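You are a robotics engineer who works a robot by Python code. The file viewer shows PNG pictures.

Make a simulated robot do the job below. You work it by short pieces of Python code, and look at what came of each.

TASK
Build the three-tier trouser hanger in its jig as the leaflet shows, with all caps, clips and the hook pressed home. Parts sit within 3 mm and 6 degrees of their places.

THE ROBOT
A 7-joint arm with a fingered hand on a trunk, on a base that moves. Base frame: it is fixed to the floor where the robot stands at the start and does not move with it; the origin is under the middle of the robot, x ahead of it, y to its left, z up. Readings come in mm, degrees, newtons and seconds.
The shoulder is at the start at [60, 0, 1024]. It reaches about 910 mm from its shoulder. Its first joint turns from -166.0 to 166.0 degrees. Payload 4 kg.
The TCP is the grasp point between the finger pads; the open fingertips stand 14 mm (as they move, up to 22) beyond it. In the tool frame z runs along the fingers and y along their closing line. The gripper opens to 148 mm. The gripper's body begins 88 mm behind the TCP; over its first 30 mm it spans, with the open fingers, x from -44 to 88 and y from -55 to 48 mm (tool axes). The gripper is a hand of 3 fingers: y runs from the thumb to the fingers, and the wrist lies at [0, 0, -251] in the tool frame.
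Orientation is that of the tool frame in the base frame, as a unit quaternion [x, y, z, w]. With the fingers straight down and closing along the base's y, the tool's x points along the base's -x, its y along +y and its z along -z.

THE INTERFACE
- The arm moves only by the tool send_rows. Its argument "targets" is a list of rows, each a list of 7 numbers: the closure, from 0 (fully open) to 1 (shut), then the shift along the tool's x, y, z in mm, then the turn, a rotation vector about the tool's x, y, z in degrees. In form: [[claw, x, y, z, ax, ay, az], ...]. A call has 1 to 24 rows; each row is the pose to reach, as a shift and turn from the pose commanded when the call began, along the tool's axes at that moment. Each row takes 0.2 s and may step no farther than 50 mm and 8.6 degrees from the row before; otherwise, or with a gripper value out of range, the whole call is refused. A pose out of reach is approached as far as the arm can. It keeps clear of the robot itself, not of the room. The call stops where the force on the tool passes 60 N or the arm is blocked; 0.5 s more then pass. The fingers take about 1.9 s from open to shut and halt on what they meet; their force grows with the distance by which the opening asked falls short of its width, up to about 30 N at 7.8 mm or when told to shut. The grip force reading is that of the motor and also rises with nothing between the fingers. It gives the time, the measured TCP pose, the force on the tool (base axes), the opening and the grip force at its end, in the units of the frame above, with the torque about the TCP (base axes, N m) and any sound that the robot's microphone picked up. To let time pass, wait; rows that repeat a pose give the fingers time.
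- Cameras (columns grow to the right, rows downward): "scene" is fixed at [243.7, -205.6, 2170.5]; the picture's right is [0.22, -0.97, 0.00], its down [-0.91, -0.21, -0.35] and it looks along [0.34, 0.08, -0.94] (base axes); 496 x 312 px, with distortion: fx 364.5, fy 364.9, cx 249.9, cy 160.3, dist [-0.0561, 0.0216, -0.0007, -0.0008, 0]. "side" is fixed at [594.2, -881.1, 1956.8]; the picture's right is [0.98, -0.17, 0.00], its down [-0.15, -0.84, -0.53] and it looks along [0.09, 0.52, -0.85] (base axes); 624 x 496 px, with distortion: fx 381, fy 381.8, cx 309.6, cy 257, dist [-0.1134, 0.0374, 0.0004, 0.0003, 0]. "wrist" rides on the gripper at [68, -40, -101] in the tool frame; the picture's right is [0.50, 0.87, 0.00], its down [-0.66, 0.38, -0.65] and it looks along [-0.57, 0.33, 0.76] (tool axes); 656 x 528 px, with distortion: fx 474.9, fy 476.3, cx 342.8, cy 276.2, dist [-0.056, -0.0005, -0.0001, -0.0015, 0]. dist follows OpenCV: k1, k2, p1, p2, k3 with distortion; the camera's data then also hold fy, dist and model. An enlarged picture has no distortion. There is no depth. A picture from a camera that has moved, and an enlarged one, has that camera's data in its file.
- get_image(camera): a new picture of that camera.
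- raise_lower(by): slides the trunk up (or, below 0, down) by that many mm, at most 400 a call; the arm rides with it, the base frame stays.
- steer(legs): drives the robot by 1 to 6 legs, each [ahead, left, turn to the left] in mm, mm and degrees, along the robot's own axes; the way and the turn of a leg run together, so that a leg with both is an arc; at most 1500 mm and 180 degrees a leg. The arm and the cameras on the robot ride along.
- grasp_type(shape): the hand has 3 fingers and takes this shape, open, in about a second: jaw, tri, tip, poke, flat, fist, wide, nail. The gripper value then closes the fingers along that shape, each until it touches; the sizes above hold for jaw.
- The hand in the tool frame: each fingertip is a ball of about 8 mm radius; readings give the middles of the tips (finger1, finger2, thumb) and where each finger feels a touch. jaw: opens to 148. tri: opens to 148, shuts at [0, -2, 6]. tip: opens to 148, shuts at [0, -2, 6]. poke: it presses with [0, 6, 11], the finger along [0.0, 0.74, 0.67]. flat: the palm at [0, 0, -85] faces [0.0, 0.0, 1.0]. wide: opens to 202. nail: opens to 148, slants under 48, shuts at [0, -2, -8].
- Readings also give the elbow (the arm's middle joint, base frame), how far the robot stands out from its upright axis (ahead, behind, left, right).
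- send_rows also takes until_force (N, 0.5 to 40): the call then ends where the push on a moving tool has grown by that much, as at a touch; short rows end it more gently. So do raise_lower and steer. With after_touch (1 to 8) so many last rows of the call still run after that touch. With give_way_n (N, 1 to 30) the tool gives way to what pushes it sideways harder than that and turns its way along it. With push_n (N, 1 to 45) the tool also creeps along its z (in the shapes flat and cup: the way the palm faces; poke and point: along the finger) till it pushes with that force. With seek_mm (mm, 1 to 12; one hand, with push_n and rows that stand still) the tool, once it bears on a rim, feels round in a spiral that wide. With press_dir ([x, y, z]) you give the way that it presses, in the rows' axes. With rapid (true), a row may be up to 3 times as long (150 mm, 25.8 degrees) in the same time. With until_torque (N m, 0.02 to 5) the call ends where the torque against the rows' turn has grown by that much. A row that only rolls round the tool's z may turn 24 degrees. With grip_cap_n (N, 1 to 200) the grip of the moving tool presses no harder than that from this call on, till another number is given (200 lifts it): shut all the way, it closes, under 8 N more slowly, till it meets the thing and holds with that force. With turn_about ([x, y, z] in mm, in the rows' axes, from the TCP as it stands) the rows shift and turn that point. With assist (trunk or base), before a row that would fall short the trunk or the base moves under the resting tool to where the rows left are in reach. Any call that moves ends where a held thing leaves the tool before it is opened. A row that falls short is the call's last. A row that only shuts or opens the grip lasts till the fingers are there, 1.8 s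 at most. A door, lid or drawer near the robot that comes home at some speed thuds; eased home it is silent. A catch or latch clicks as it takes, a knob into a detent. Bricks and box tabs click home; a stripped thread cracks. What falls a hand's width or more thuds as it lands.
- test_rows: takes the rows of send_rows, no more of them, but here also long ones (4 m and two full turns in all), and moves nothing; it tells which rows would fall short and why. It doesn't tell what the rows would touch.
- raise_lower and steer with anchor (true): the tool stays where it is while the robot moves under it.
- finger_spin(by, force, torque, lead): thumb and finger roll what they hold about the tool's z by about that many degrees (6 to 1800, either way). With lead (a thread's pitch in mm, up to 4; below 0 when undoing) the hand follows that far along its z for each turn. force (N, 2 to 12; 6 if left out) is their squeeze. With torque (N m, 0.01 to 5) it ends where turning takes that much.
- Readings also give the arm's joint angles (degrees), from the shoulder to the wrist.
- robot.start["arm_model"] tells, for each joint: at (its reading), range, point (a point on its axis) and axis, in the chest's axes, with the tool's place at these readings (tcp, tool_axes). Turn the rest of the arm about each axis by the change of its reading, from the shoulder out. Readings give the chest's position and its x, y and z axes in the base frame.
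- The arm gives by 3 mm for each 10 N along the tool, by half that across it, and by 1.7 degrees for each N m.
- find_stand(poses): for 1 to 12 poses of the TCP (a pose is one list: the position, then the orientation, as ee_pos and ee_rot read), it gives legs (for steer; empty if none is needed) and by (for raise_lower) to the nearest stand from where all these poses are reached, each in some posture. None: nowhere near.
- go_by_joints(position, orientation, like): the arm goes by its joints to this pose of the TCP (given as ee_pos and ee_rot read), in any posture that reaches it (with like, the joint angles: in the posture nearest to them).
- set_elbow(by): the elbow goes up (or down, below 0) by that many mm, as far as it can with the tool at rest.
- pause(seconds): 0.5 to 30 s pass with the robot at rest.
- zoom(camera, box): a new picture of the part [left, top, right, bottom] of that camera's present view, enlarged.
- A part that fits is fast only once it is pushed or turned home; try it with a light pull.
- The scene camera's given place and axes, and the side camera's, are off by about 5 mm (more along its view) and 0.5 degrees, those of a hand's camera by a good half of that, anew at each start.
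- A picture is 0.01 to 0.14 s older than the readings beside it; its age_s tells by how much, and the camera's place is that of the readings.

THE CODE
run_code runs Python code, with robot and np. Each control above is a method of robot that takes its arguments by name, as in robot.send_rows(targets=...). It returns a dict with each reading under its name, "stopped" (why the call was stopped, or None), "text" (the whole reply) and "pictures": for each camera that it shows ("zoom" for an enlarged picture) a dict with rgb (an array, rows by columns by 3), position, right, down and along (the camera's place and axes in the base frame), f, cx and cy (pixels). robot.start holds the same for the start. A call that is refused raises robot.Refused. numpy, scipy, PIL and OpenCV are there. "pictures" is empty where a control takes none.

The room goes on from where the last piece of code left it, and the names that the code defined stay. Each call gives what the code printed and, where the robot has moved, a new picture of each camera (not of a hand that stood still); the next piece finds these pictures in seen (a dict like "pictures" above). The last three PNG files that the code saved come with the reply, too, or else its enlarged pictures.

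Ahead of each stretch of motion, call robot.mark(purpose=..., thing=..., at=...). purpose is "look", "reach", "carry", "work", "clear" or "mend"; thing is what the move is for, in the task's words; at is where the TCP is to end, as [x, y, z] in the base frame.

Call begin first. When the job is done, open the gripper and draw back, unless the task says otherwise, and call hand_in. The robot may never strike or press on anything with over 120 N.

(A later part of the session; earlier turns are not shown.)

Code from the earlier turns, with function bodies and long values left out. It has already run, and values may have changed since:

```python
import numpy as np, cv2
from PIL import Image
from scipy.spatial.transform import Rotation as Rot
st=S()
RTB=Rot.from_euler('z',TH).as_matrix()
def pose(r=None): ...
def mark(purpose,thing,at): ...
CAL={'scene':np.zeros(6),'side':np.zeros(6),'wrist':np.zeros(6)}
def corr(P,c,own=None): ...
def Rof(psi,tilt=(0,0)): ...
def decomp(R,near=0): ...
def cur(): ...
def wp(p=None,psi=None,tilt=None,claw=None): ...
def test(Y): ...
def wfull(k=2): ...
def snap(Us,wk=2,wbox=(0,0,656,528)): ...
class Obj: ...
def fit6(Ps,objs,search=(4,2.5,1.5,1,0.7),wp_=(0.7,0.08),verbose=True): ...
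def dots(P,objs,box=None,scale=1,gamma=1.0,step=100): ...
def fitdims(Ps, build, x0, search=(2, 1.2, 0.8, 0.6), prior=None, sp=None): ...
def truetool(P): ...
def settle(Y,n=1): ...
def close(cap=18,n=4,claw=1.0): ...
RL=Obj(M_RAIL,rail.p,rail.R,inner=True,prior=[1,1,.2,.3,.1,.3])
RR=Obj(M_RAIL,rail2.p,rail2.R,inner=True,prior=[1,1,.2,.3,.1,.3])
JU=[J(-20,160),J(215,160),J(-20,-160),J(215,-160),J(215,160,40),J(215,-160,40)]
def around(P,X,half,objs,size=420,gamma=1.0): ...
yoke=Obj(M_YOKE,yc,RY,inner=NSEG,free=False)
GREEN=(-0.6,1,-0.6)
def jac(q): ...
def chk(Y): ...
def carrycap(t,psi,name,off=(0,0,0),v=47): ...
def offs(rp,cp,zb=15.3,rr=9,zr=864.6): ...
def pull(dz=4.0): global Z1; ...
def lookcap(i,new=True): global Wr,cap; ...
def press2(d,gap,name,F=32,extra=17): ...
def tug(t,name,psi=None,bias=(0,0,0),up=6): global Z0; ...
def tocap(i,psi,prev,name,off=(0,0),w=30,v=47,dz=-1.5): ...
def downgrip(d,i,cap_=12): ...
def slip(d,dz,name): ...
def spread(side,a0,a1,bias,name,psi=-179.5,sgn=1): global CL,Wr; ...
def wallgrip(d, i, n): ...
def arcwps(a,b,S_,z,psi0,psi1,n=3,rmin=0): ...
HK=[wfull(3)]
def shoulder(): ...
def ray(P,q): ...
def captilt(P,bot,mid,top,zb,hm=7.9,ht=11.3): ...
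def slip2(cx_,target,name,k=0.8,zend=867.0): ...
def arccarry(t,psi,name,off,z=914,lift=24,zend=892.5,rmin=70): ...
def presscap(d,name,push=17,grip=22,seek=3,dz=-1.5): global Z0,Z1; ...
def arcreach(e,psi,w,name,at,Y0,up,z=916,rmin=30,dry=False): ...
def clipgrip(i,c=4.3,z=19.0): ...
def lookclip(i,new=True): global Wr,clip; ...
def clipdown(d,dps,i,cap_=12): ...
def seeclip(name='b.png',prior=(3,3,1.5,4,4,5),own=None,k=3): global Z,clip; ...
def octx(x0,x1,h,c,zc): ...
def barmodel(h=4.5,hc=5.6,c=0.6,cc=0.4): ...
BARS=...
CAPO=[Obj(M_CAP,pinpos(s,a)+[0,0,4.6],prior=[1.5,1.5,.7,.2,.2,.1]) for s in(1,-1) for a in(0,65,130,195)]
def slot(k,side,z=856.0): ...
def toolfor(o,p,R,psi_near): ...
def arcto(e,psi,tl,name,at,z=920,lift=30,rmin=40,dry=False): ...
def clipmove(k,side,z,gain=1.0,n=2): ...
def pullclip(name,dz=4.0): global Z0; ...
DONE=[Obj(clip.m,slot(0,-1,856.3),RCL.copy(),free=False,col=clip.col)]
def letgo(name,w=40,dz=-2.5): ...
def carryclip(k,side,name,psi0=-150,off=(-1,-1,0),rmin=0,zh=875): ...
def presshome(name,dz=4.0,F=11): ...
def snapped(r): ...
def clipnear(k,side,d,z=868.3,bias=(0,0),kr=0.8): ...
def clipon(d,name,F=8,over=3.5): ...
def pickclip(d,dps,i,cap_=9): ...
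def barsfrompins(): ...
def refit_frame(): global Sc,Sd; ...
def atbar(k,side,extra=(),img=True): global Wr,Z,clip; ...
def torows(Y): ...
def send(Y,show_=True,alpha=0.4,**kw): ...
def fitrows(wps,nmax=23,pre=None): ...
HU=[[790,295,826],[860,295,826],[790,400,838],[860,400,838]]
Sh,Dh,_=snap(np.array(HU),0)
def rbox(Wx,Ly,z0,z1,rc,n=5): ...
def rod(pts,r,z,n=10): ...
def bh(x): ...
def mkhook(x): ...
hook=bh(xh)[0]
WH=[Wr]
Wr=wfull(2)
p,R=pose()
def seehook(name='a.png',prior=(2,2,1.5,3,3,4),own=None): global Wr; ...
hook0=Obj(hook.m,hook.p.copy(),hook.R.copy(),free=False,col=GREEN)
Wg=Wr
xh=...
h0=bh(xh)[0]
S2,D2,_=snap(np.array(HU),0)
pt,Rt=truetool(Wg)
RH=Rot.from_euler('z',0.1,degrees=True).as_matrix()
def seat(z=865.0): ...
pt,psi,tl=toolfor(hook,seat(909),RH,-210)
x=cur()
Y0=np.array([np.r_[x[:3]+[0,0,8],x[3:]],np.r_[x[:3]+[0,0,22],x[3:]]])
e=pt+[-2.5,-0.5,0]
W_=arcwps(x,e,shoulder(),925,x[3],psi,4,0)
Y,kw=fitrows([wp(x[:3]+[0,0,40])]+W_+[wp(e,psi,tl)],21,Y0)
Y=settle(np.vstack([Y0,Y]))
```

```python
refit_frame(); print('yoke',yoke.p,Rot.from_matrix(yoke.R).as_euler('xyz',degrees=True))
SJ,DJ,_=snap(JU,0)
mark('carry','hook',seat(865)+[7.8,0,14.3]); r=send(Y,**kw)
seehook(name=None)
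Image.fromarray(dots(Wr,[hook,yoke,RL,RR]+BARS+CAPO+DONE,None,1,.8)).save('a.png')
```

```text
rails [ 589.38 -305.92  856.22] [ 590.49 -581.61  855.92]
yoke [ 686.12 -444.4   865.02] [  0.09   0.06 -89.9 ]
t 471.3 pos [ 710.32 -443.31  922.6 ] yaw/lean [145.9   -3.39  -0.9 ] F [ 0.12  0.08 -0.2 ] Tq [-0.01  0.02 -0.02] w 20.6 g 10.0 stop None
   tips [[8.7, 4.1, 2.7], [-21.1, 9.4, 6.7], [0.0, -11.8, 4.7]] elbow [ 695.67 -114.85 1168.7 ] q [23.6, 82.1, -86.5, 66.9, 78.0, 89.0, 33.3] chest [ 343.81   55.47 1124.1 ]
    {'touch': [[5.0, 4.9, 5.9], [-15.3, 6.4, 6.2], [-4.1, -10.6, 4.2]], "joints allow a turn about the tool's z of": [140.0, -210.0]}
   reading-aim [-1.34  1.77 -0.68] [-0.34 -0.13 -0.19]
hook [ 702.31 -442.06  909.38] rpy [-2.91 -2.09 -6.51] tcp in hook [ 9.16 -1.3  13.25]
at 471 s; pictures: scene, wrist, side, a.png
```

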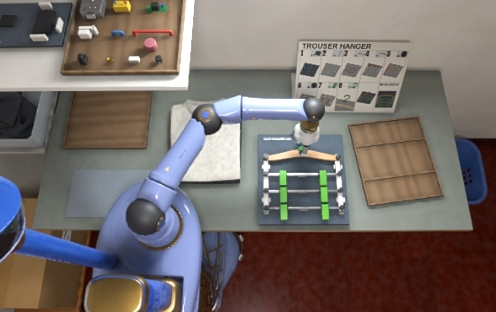

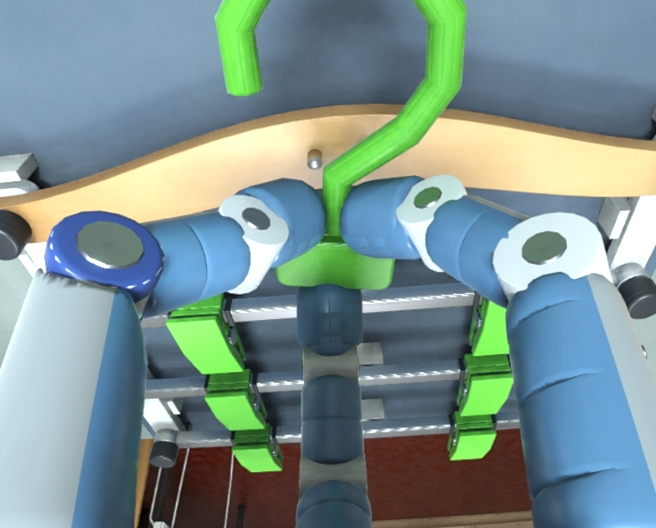

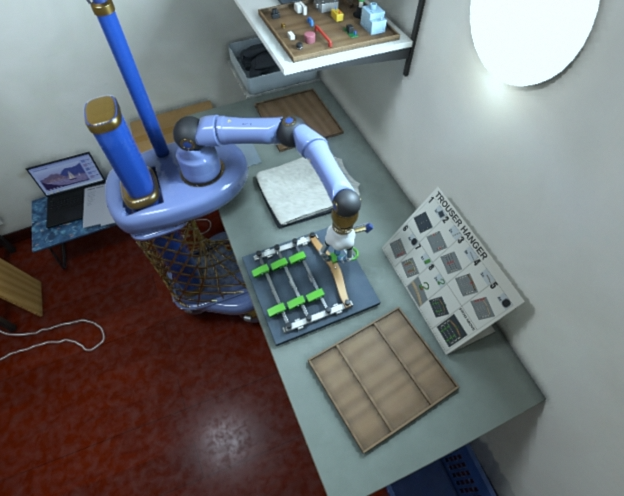

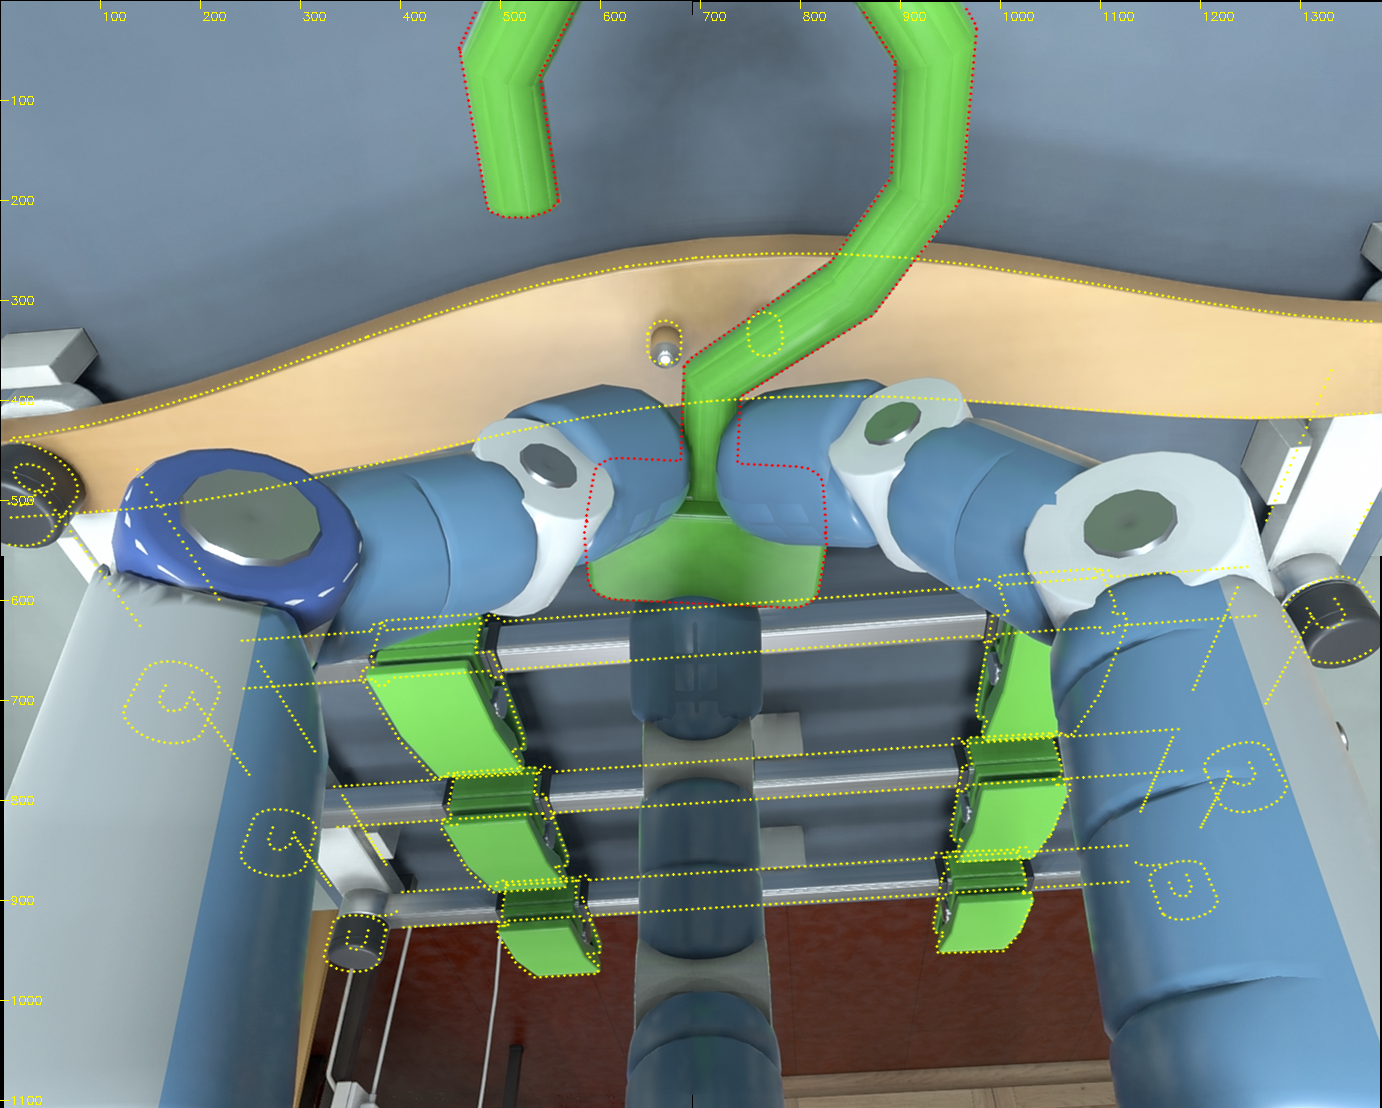

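```python
HJ=np.array([[680,-480,865],[680,-410,865],[795,-480,915],[795,-410,915]])
def athook(img=True,new=True,prior=(2,2,1.5,4,4,4)):
    global Wr,S2,D2
    if new: Wr=wfull(2); S2,D2,_=snap(HJ,0)
    O=[yoke,RL,RR]+BARS+CAPO+DONE; yoke.free=False
    fit6([Wr],O,search=(4,3,2,1.5,1,.7),wp_=(3,.1),verbose=False)
    # tie the camera to the yoke's own outline
    yk=Obj(yoke.m,yoke.p.copy(),yoke.R.copy(),prior=[1,1,.05,.05,.05,.2]); yk.inner=yoke.inner; Wr.cam='w'
    fit6([Wr],[yk],search=(1.5,1,.7,.5),verbose=False)
    pt,Rt=truetool(Wr); hook.p=pt+Rt@hook.rel[0]; hook.R=Rt@hook.rel[1]; hook.free=True; hook.prior=list(prior)
    fit6([Wr],[hook],search=(3,2,1.5,1,.7,.5),verbose=False); a=(hook.p.copy(),Rot.from_matrix(RH.T@hook.R).as_euler('xyz',degrees=True))
    fit6([Wr,S2,D2],[hook],search=(1.5,1,.7,.5),verbose=False); Wr.cam='wrist'
    hook.rel=(Rt.T@(hook.p-pt),Rt.T@hook.R); s=np.r_[(yk.p+yk.R@[0,20.2,0])[:2],865]
    print('tool',pt,'reading',pose()[0],'yoke off',s-seat(),'\nhook wrist only',a,'\nhook',hook.p,'rpy',Rot.from_matrix(RH.T@hook.R).as_euler('xyz',degrees=True),'tcp in hook',hook.R.T@(pt-hook.p),'shift',s-hook.p)
    if img:
        Image.fromarray(dots(Wr,[hook,yk],[400,0,1050,680],1.4,.8)).save('a.png')
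        Image.fromarray(np.hstack([around(P,hook.p+hook.R@[35,0,0],60,[hook,yk],size=620,gamma=.8) for P in(S2,D2)])).save('b.png')
    return s-hook.p
d=athook()
```

```text
tool [ 711.61 -443.11  923.63] reading [ 710.32 -443.31  922.6 ] yoke off [0.02 0.22 0.  ] 
hook wrist only (array([ 702.96, -441.39,  909.87]), array([-2.45, -2.04, -6.83])) 
hook [ 702.92 -441.44  909.82] rpy [-2.32 -1.96 -6.8 ] tcp in hook [ 9.29 -1.19 13.46] shift [  3.42  -2.71 -44.82]
at 471 s; pictures: a.png, b.png
```

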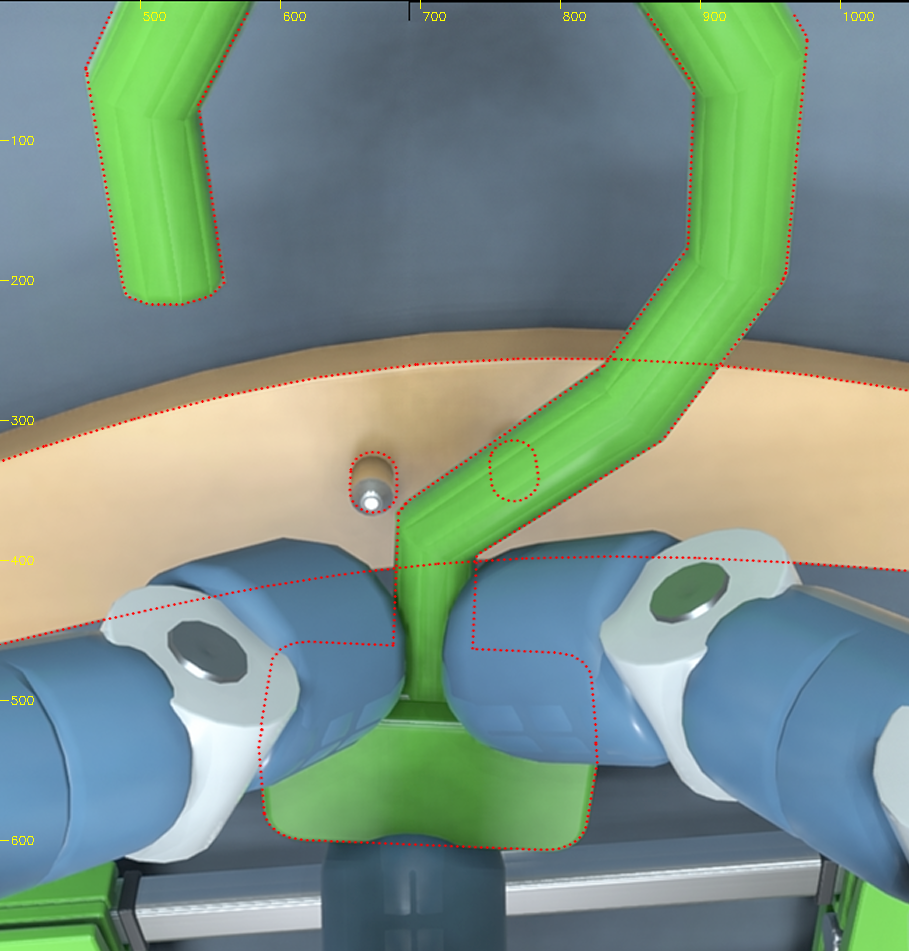

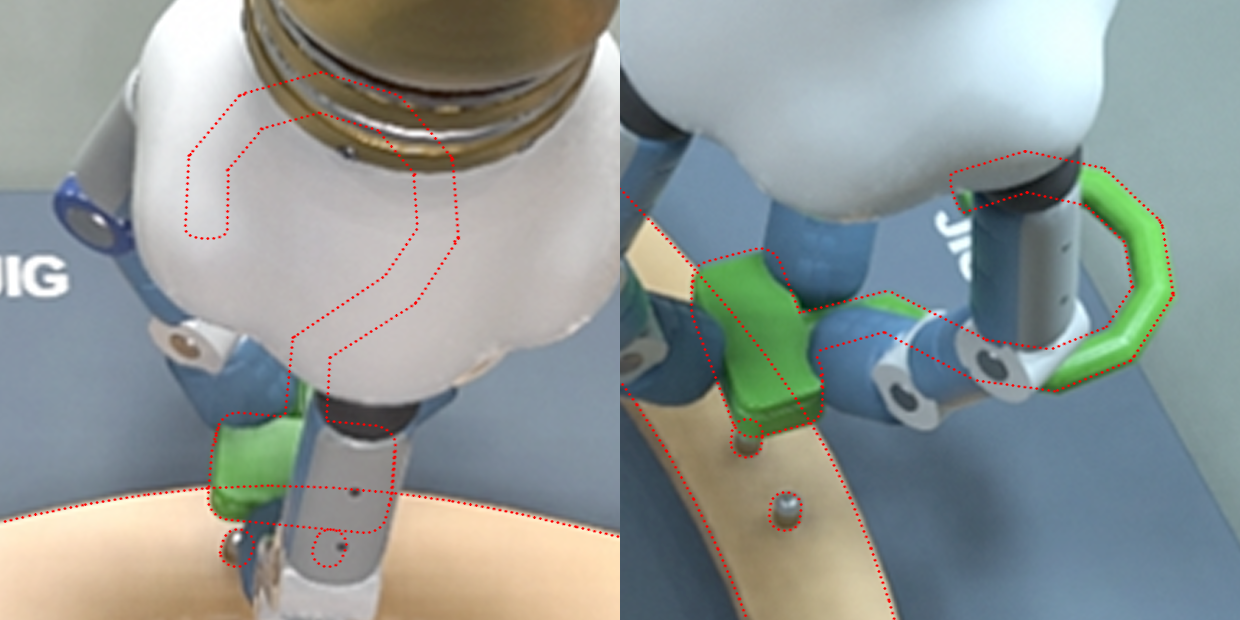

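```python
def hookto(d,z,bias=(0,0),kr=1.0,n=2,**kw):
    x=cur(); pt,Rt=truetool(Wr); dR=Rot.from_rotvec(kr*Rot.from_matrix(RH@hook.R.T).as_rotvec()).as_matrix()
    dd=np.r_[d[:2]+bias,z-hook.p[2]]+dR@(pt-hook.p)-(pt-hook.p); psi,tl=decomp(dR@Rof(x[3],x[4:6]),x[3]); y=np.r_[x[:3]+dd,psi,tl,x[6]]
    rows=[x+(y-x)*[min(1,s*1.4),min(1,s*1.4),s,min(1,s*1.4),min(1,s*1.4),min(1,s*1.4),1] for s in np.sin(np.linspace(0,np.pi/2,n+1)[1:])]
    return send(np.array(rows+[y]),alpha=0,**kw)
res=pose()[0]-cur()[:3]; print(res)
r=hookto(d,876.0,bias=res[:2]*0.8,n=4); d=athook()
```

```text
[-0.8   1.06 -0.41]
t 472.6 pos [ 713.8  -444.71  890.7 ] yaw/lean [152.77  -5.37   0.98] F [ 0.2  -0.46  0.3 ] Tq [-0.01  0.02  0.  ] w 20.7 g 10.1 stop None
   tips [[9.7, 2.7, 1.6], [-19.9, 10.2, 6.0], [0.0, -11.8, 4.7]] elbow [ 688.5  -128.92 1151.7 ] q [26.0, 84.6, -83.8, 61.7, 76.9, 88.4, 29.7] chest [ 343.83   55.57 1124.1 ]
    {'touch': [[5.9, 3.9, 4.7], [-16.3, 6.3, 5.1], [-4.0, -8.8, 4.0]], "joints allow a turn about the tool's z of": [140.0, -250.0]}
   reading-aim [-0.71  1.03  1.86] [-0.27  0.04 -0.21]
tool [ 715.09 -445.03  890.91] reading [ 713.8  -444.71  890.7 ] yoke off [ 0.1  -0.23  0.  ] 
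hook wrist only (array([ 706.18, -444.2 ,  877.44]), array([0.82, 0.12, 3.43])) 
hook [ 706.21 -444.26  877.44] rpy [0.78 0.12 3.48] tcp in hook [ 8.79 -1.14 13.5 ] shift [  0.21  -0.34 -12.44]
at 473 s; pictures: scene, wrist, side, a.png, b.png
```

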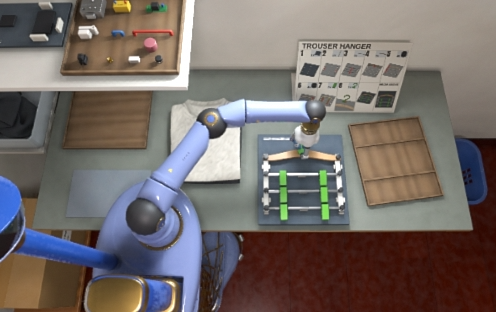

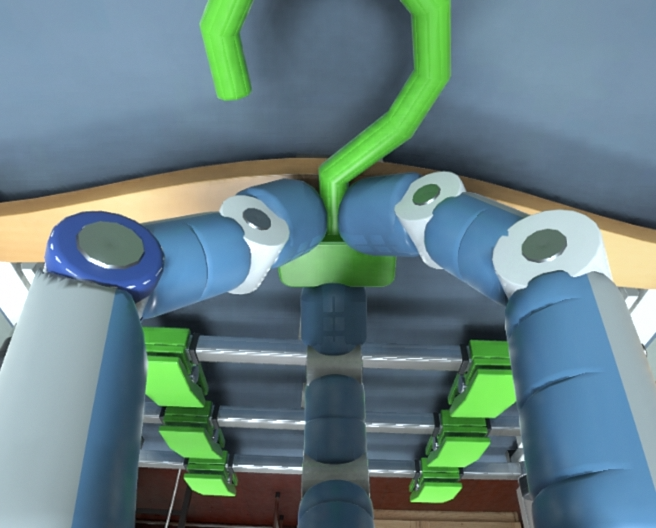

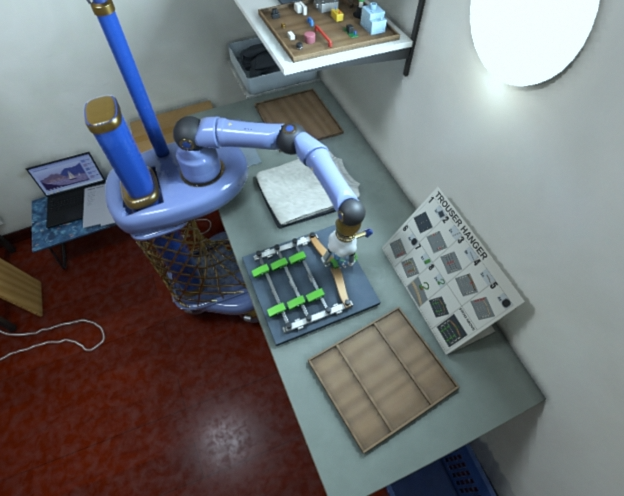

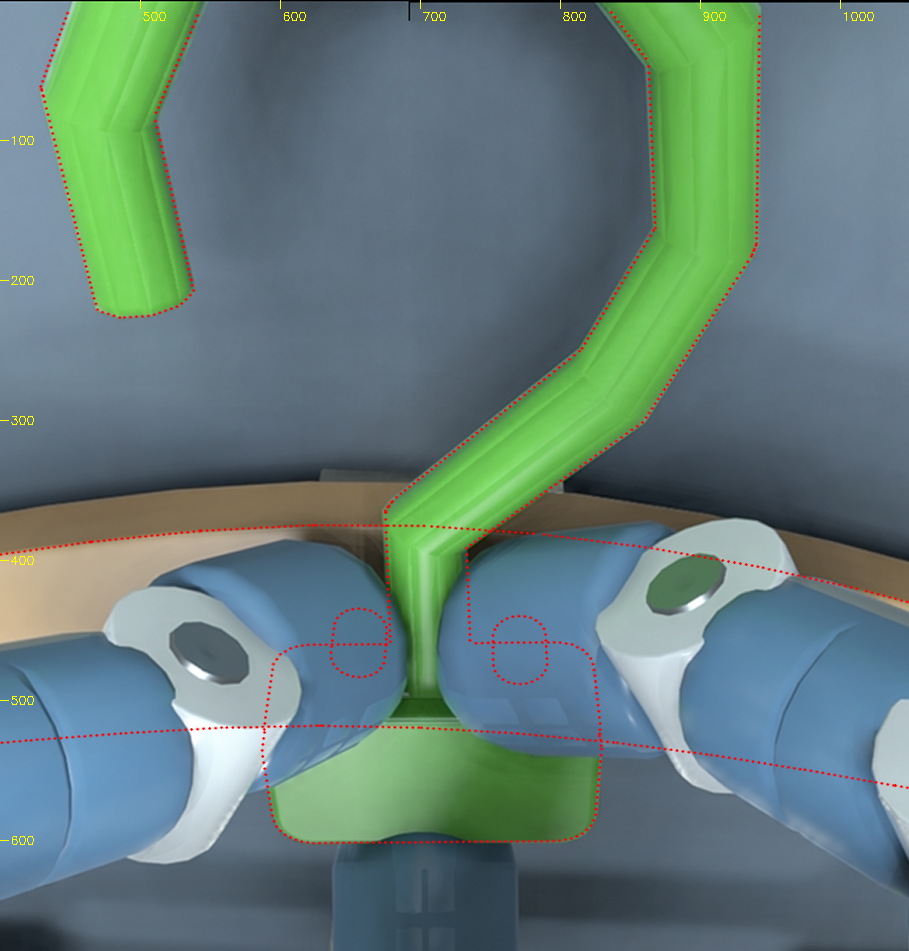

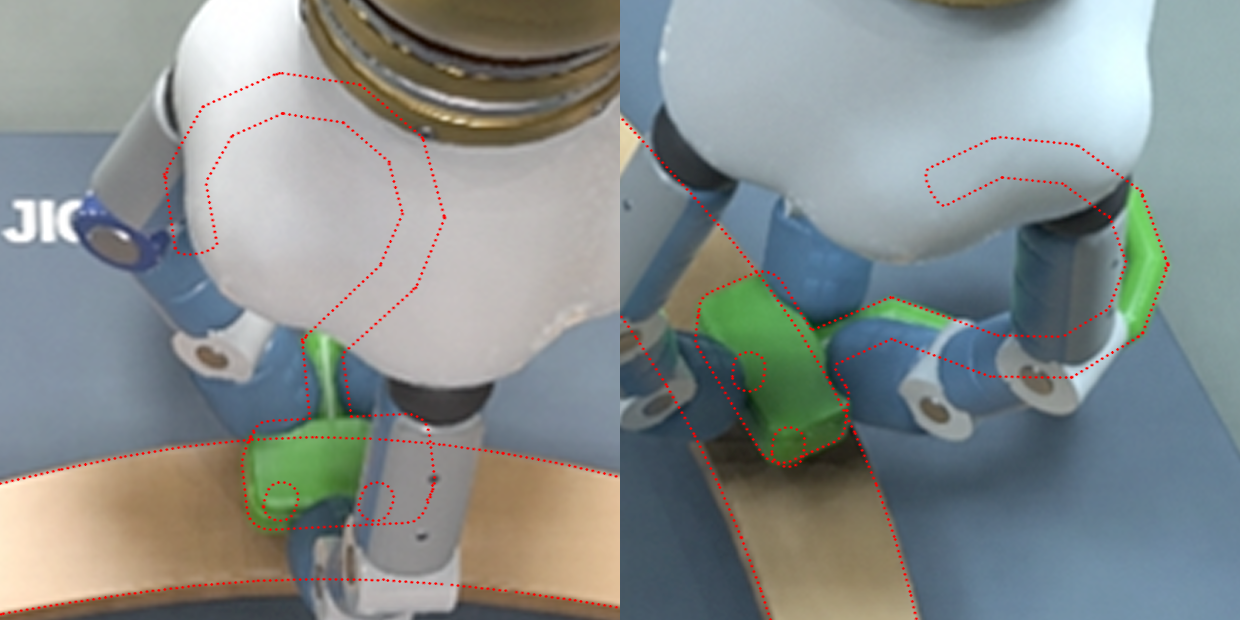

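```python
x=cur(); pt,Rt=truetool(Wr); dR=Rot.from_rotvec(0.75*Rot.from_matrix(RH@hook.R.T).as_rotvec()).as_matrix()
dd=np.r_[d[:2]*.8,0]+dR@(pt-hook.p)-(pt-hook.p); psi,tl=decomp(dR@Rof(x[3],x[4:6]),x[3]); y=np.r_[x[:3]+dd,psi,tl,x[6]]; print(dd)
rows=[]
for s in (1.5,3,4.5,6.3,8.1,9.9,11.7,13.4,15.0,16.5): q=y.copy(); q[2]-=s; rows.append(q)
mark('work','hook',y[:3]-[0,0,12.4]); r=send(np.array(rows),alpha=0,until_force=7); print(r.get('heard'))
d=athook()
```

```text
[ 0.1  -0.54  0.03]
t 474.5 pos [ 713.94 -443.61  884.6 ] yaw/lean [150.23  -5.33   0.84] F [ 1.79 -0.71  1.4 ] Tq [-0.01  0.01  0.04] w 20.5 g 14.5 stop stopped in row 7: the force on the tool changed by as much as was asked; the commanded pose now lies on the row's line, as far along as the tool got
   tips [[9.0, 4.0, 2.2], [-21.1, 9.0, 6.5], [-0.2, -11.4, 2.3]] elbow [ 691.9  -127.02 1144.2 ] q [25.6, 86.1, -84.9, 62.3, 78.8, 88.3, 31.8] chest [ 346.13   56.69 1124.6 ]
    {'touch': [[4.6, 3.2, 7.1], [-15.7, 7.4, 4.9], [-3.7, -9.2, 3.8]], "joints allow a turn about the tool's z of": [140.0, -210.0], 'stopped in row 7': "the force on the tool changed by as much as was asked; the commanded pose now lies on the row's line, as far along as the tool got"}
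None
tool [ 715.34 -444.92  884.51] reading [ 713.94 -443.61  884.6 ] yoke off [ 0.04 -0.39  0.  ] 
hook wrist only (array([ 706.09, -443.42,  871.64]), array([-0.18,  0.49, -1.3 ])) 
hook [ 705.94 -443.42  871.46] rpy [-0.02  0.48 -1.3 ] tcp in hook [ 9.32 -1.31 13.13] shift [ 0.42 -1.35 -6.46]
at 474 s; pictures: scene, wrist, side, a.png, b.png
```

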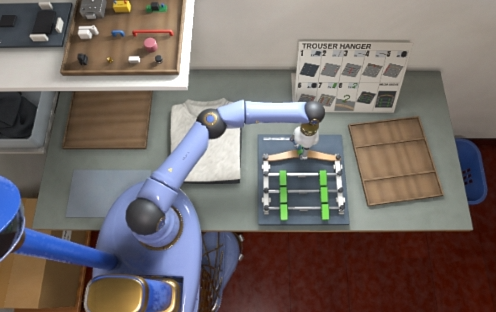

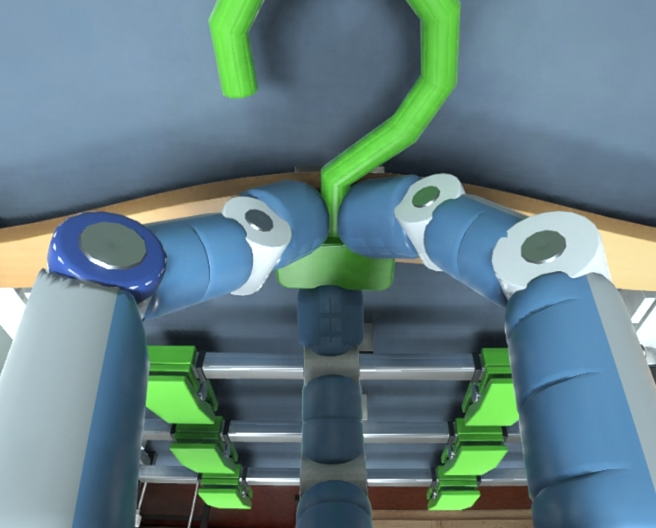

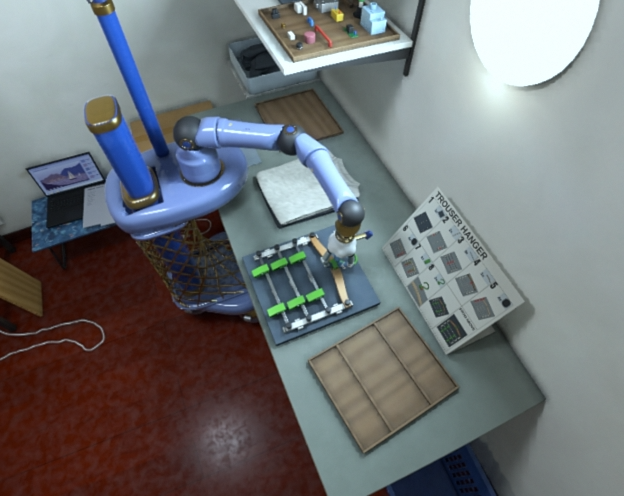

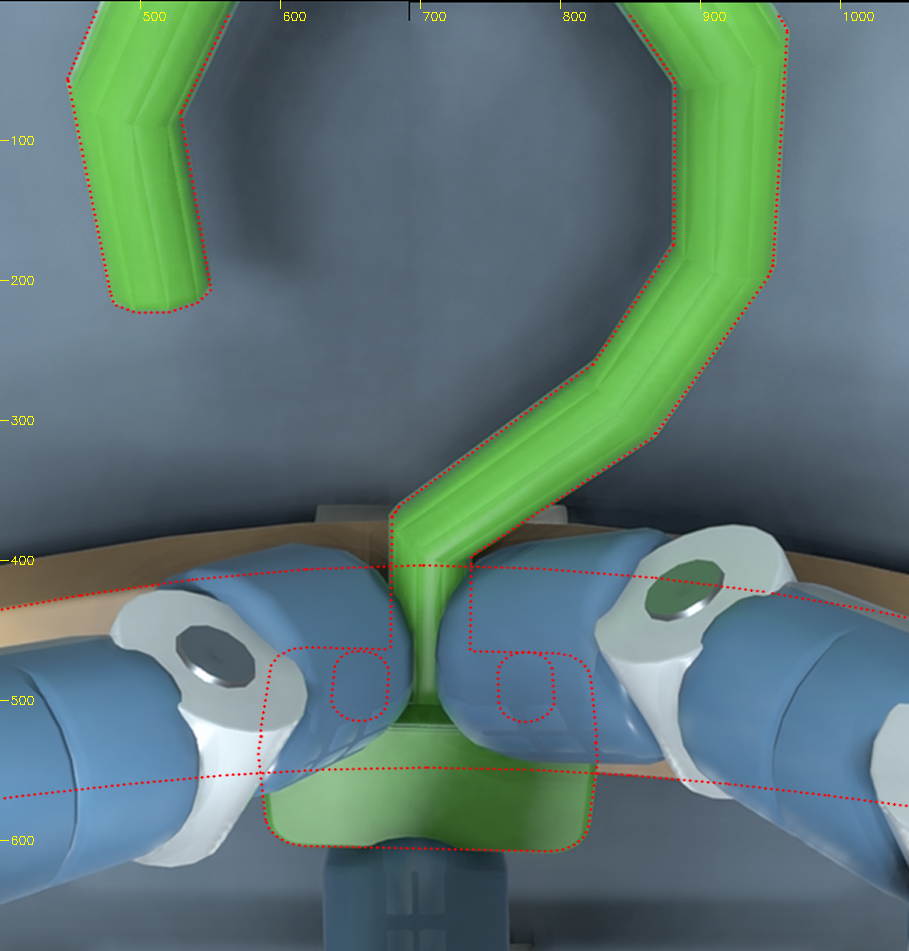

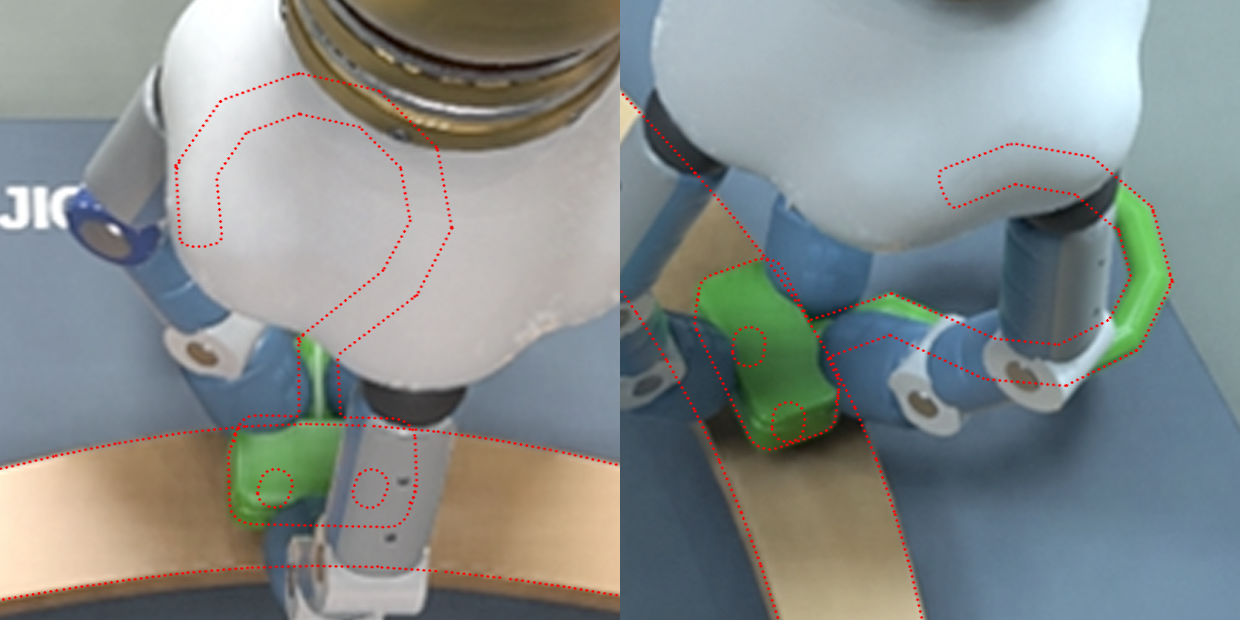

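```python
x=cur(); res=pose()[0]-x[:3]; print(res)
y=x.copy(); y[:3]+=[0.2,-0.5,1.0]; y[3]+=0.6
rows=[y.copy(),y.copy()]
for s in (1.0,2.0,3.0): q=y.copy(); q[2]-=s; rows.append(q)
mark('work','hook',y[:3]-[0,0,7.4]); r=send(np.array(rows),alpha=0,until_force=5); print(r.get('heard'))
d=athook()
```

```text
[-0.67  2.66  0.42]
t 475.9 pos [ 714.95 -444.14  882.9 ] yaw/lean [150.93  -5.37   0.7 ] F [ 2.19 -0.29  4.4 ] Tq [-0.04 -0.01  0.02] w 20.0 g 13.5 stop None
   tips [[9.0, 4.0, 2.2], [-21.1, 9.0, 6.5], [-0.4, -10.8, 3.1]] elbow [ 688.07 -125.85 1147.9 ] q [25.8, 86.1, -84.7, 61.9, 78.7, 88.1, 31.5] chest [ 345.96   56.83 1124.7 ]
    {'touch': [[4.4, 3.6, 6.9], [-17.2, 7.2, 6.1], [-3.1, -7.8, 4.2]], "joints allow a turn about the tool's z of": [140.0, -210.0]}
   reading-aim [0.14 2.63 0.72] [-0.19  0.19 -0.03]
None
tool [ 715.85 -445.78  883.67] reading [ 714.95 -444.14  882.9 ] yoke off [ 0.02 -0.13  0.  ] 
hook wrist only (array([ 706.19, -444.35,  870.93]), array([-1.45,  0.96, -1.29])) 
hook [ 706.05 -444.35  870.75] rpy [-1.21  0.94 -1.31] tcp in hook [ 9.61 -1.5  13.05] shift [ 0.29 -0.16 -5.75]
at 476 s; pictures: scene, wrist, side, a.png, b.png
```

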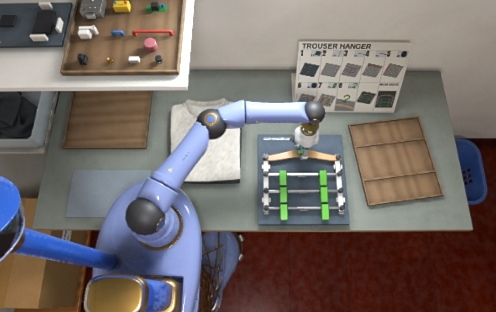

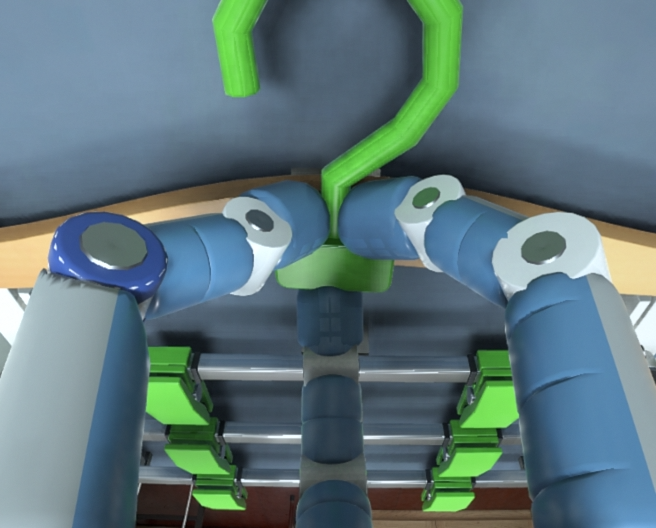

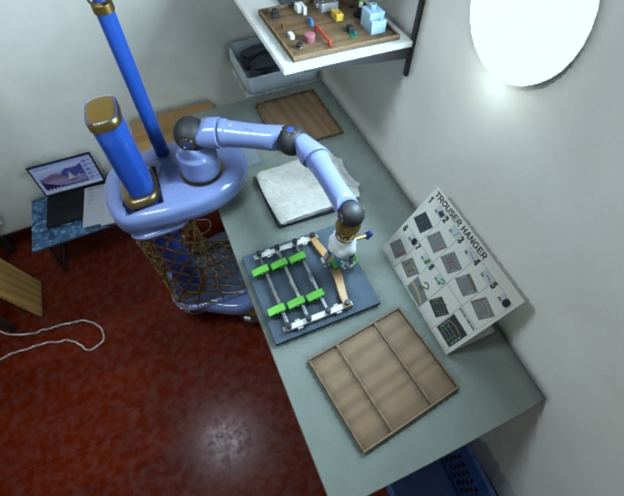

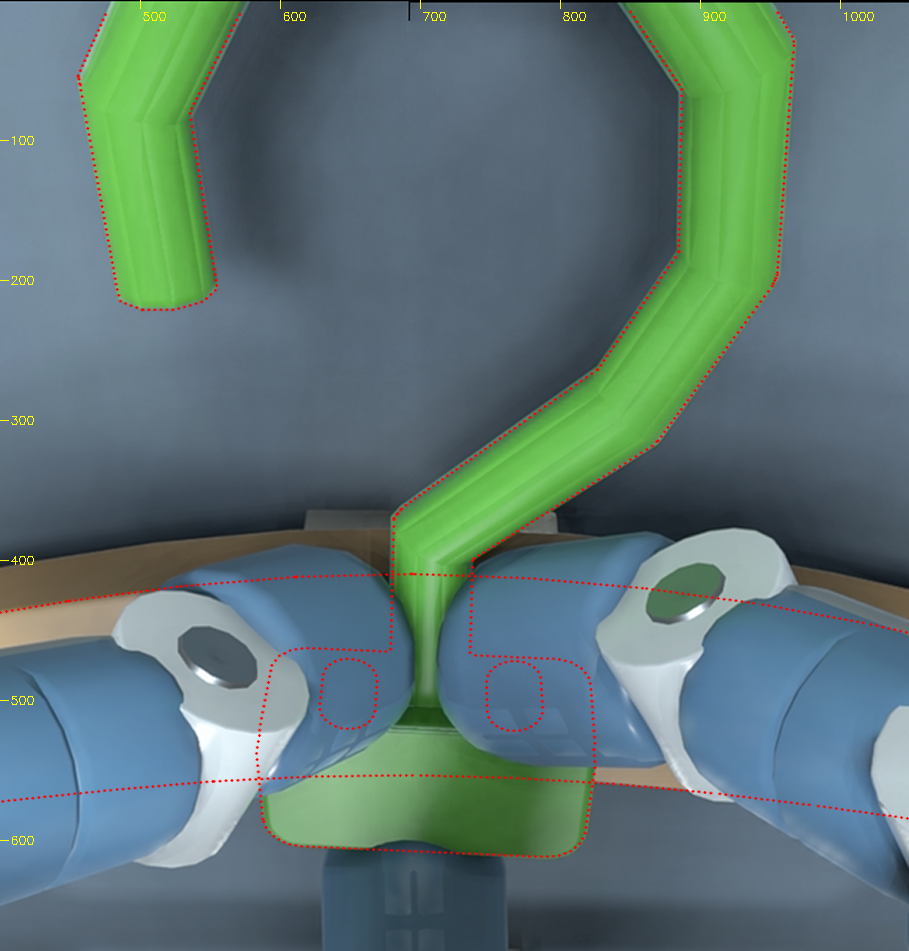

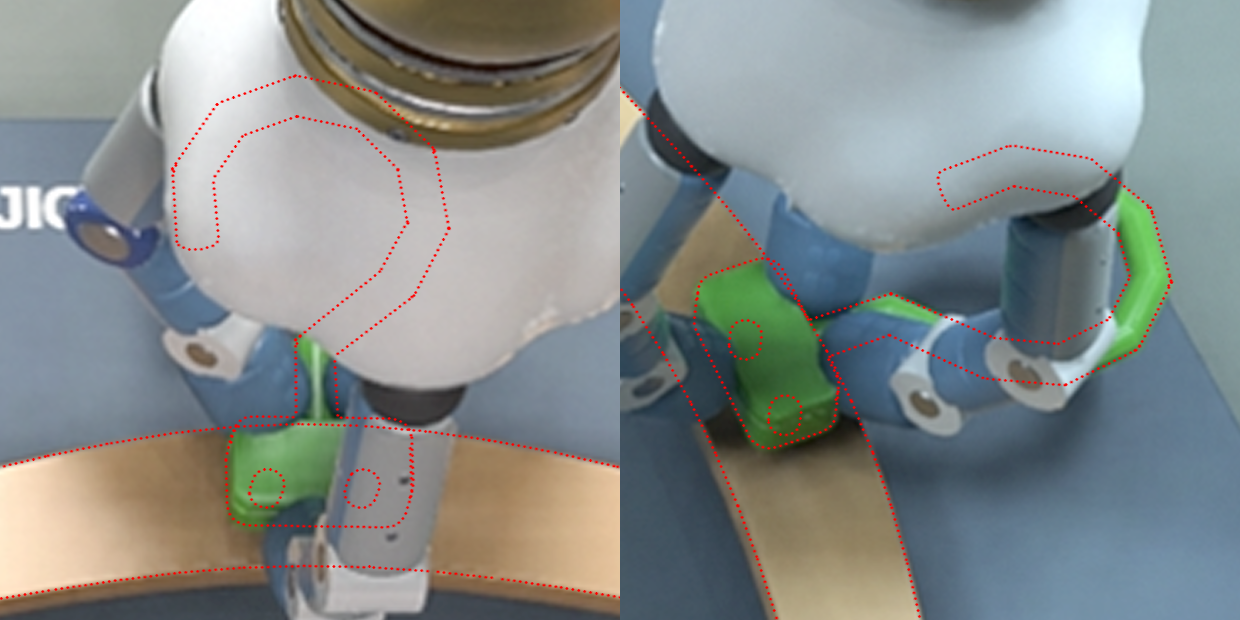

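```python
x=cur(); y=x.copy(); y[:3]+=[1.2,0,1.0]; y[3]+=0.6
rows=[y.copy(),y.copy()]
for s in (1.0,2.0,3.2,4.4): q=y.copy(); q[2]-=s; rows.append(q)
r=send(np.array(rows),alpha=0,until_force=6); print(r.get('heard'))
d=athook()
```

```text
t 477.6 pos [ 715.61 -444.4   878.8 ] yaw/lean [151.39  -5.42   0.58] F [ 0.96 -0.73  2.3 ] Tq [ 0.   -0.03  0.  ] w 20.4 g 14.0 stop None
   tips [[9.0, 4.0, 2.2], [-22.1, 10.7, 5.8], [-0.1, -12.6, 3.4]] elbow [ 692.76 -126.39 1146.2 ] q [25.7, 86.3, -84.3, 62.1, 78.7, 87.5, 31.0] chest [ 346.06   56.81 1124.7 ]
    {'touch': [[5.5, 4.4, 7.3], [-15.7, 6.5, 5.9], [-4.0, -9.1, 3.6]], "joints allow a turn about the tool's z of": [140.0, -210.0]}
   reading-aim [-0.4   2.38  0.02] [-0.33  0.24 -0.17]
None
tool [ 715.6  -445.65  879.08] reading [ 715.61 -444.4   878.8 ] yoke off [ 0.05 -0.73  0.  ] 
hook wrist only (array([ 705.99, -444.63,  866.18]), array([ 0.35,  0.82, -0.31])) 
hook [ 706.03 -444.67  866.19] rpy [ 0.35  0.81 -0.27] tcp in hook [ 9.39 -0.87 13.03] shift [ 0.35 -0.42 -1.19]
at 478 s; pictures: scene, wrist, side, a.png, b.png
```

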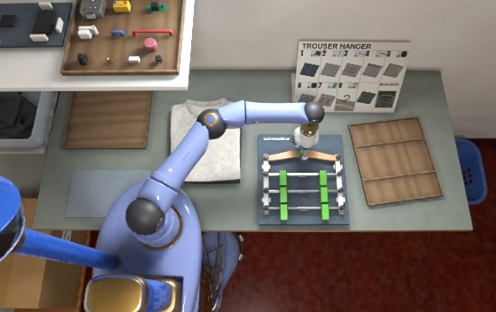

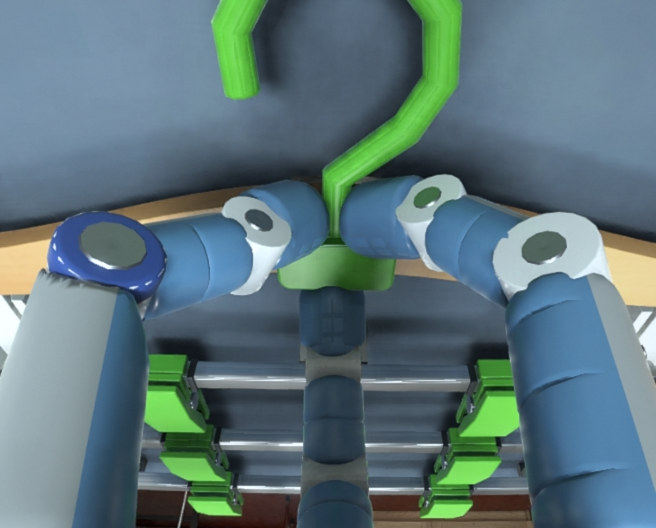

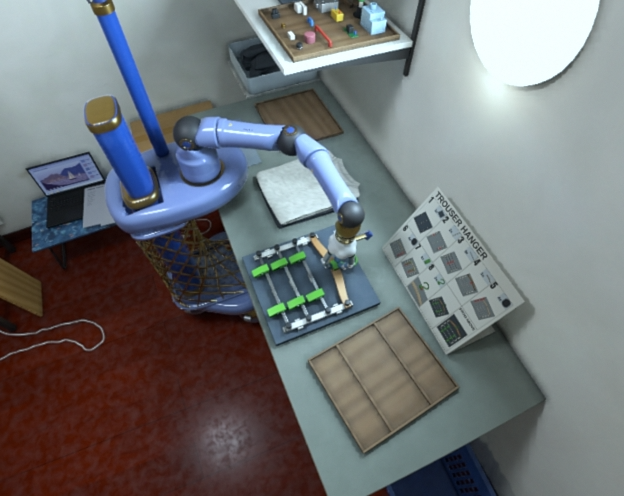

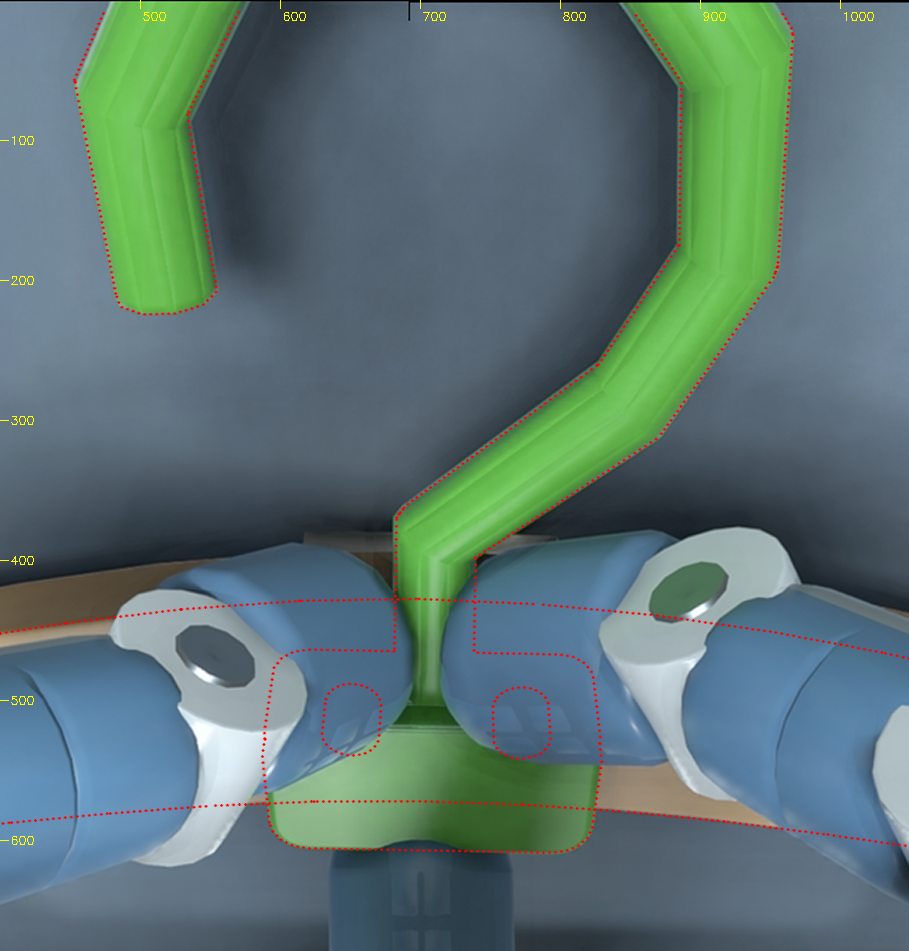

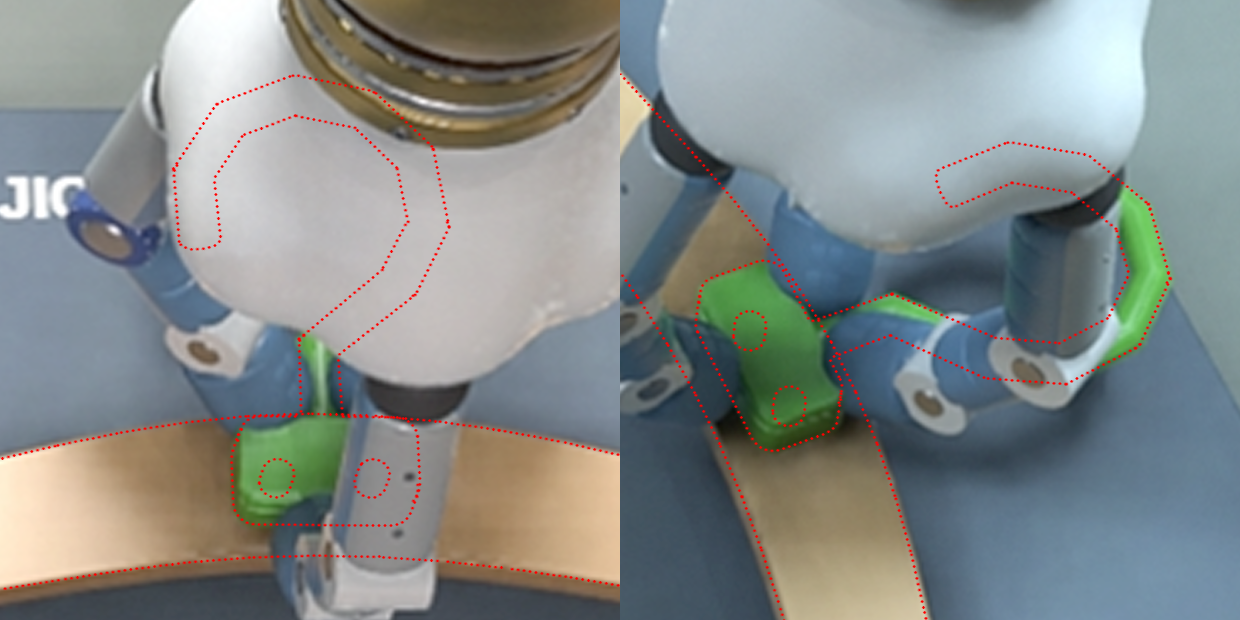

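```python
r=presshome('hook',dz=5.2,F=12); print(r.get('heard'))
d=athook()
```

```text
t 478.6 pos [ 715.32 -444.33  877.7 ] yaw/lean [151.39  -5.35   0.43] F [-0.39  0.09 11.5 ] Tq [-0.02  0.06  0.08] w 20.6 g 14.1 stop None
   tips [[9.0, 4.0, 2.2], [-20.9, 9.0, 6.6], [-0.4, -11.3, 2.5]] elbow [ 691.58 -126.64 1141.5 ] q [25.8, 86.4, -84.2, 61.7, 78.7, 87.2, 31.3] chest [ 344.38   55.75 1126.  ]
    {'touch': [[5.3, 4.9, 8.2], [-16.4, 7.8, 6.6], [-2.1, -7.9, 4.5]], "joints allow a turn about the tool's z of": [140.0, -210.0], 'heard': 'snap'}
   reading-aim [-0.69  2.44  4.12] [-0.48  0.17 -0.16]
snap
tool [ 716.18 -445.95  877.83] reading [ 715.32 -444.33  877.7 ] yoke off [ 0.05 -0.51  0.  ] 
hook wrist only (array([ 706.44, -444.71,  865.38]), array([ 0.6 , -0.1 , -0.48])) 
hook [ 706.46 -444.78  865.37] rpy [ 0.62 -0.12 -0.41] tcp in hook [ 9.75 -0.98 12.45] shift [-0.09 -0.1  -0.37]
at 479 s; pictures: scene, wrist, side, a.png, b.png
```

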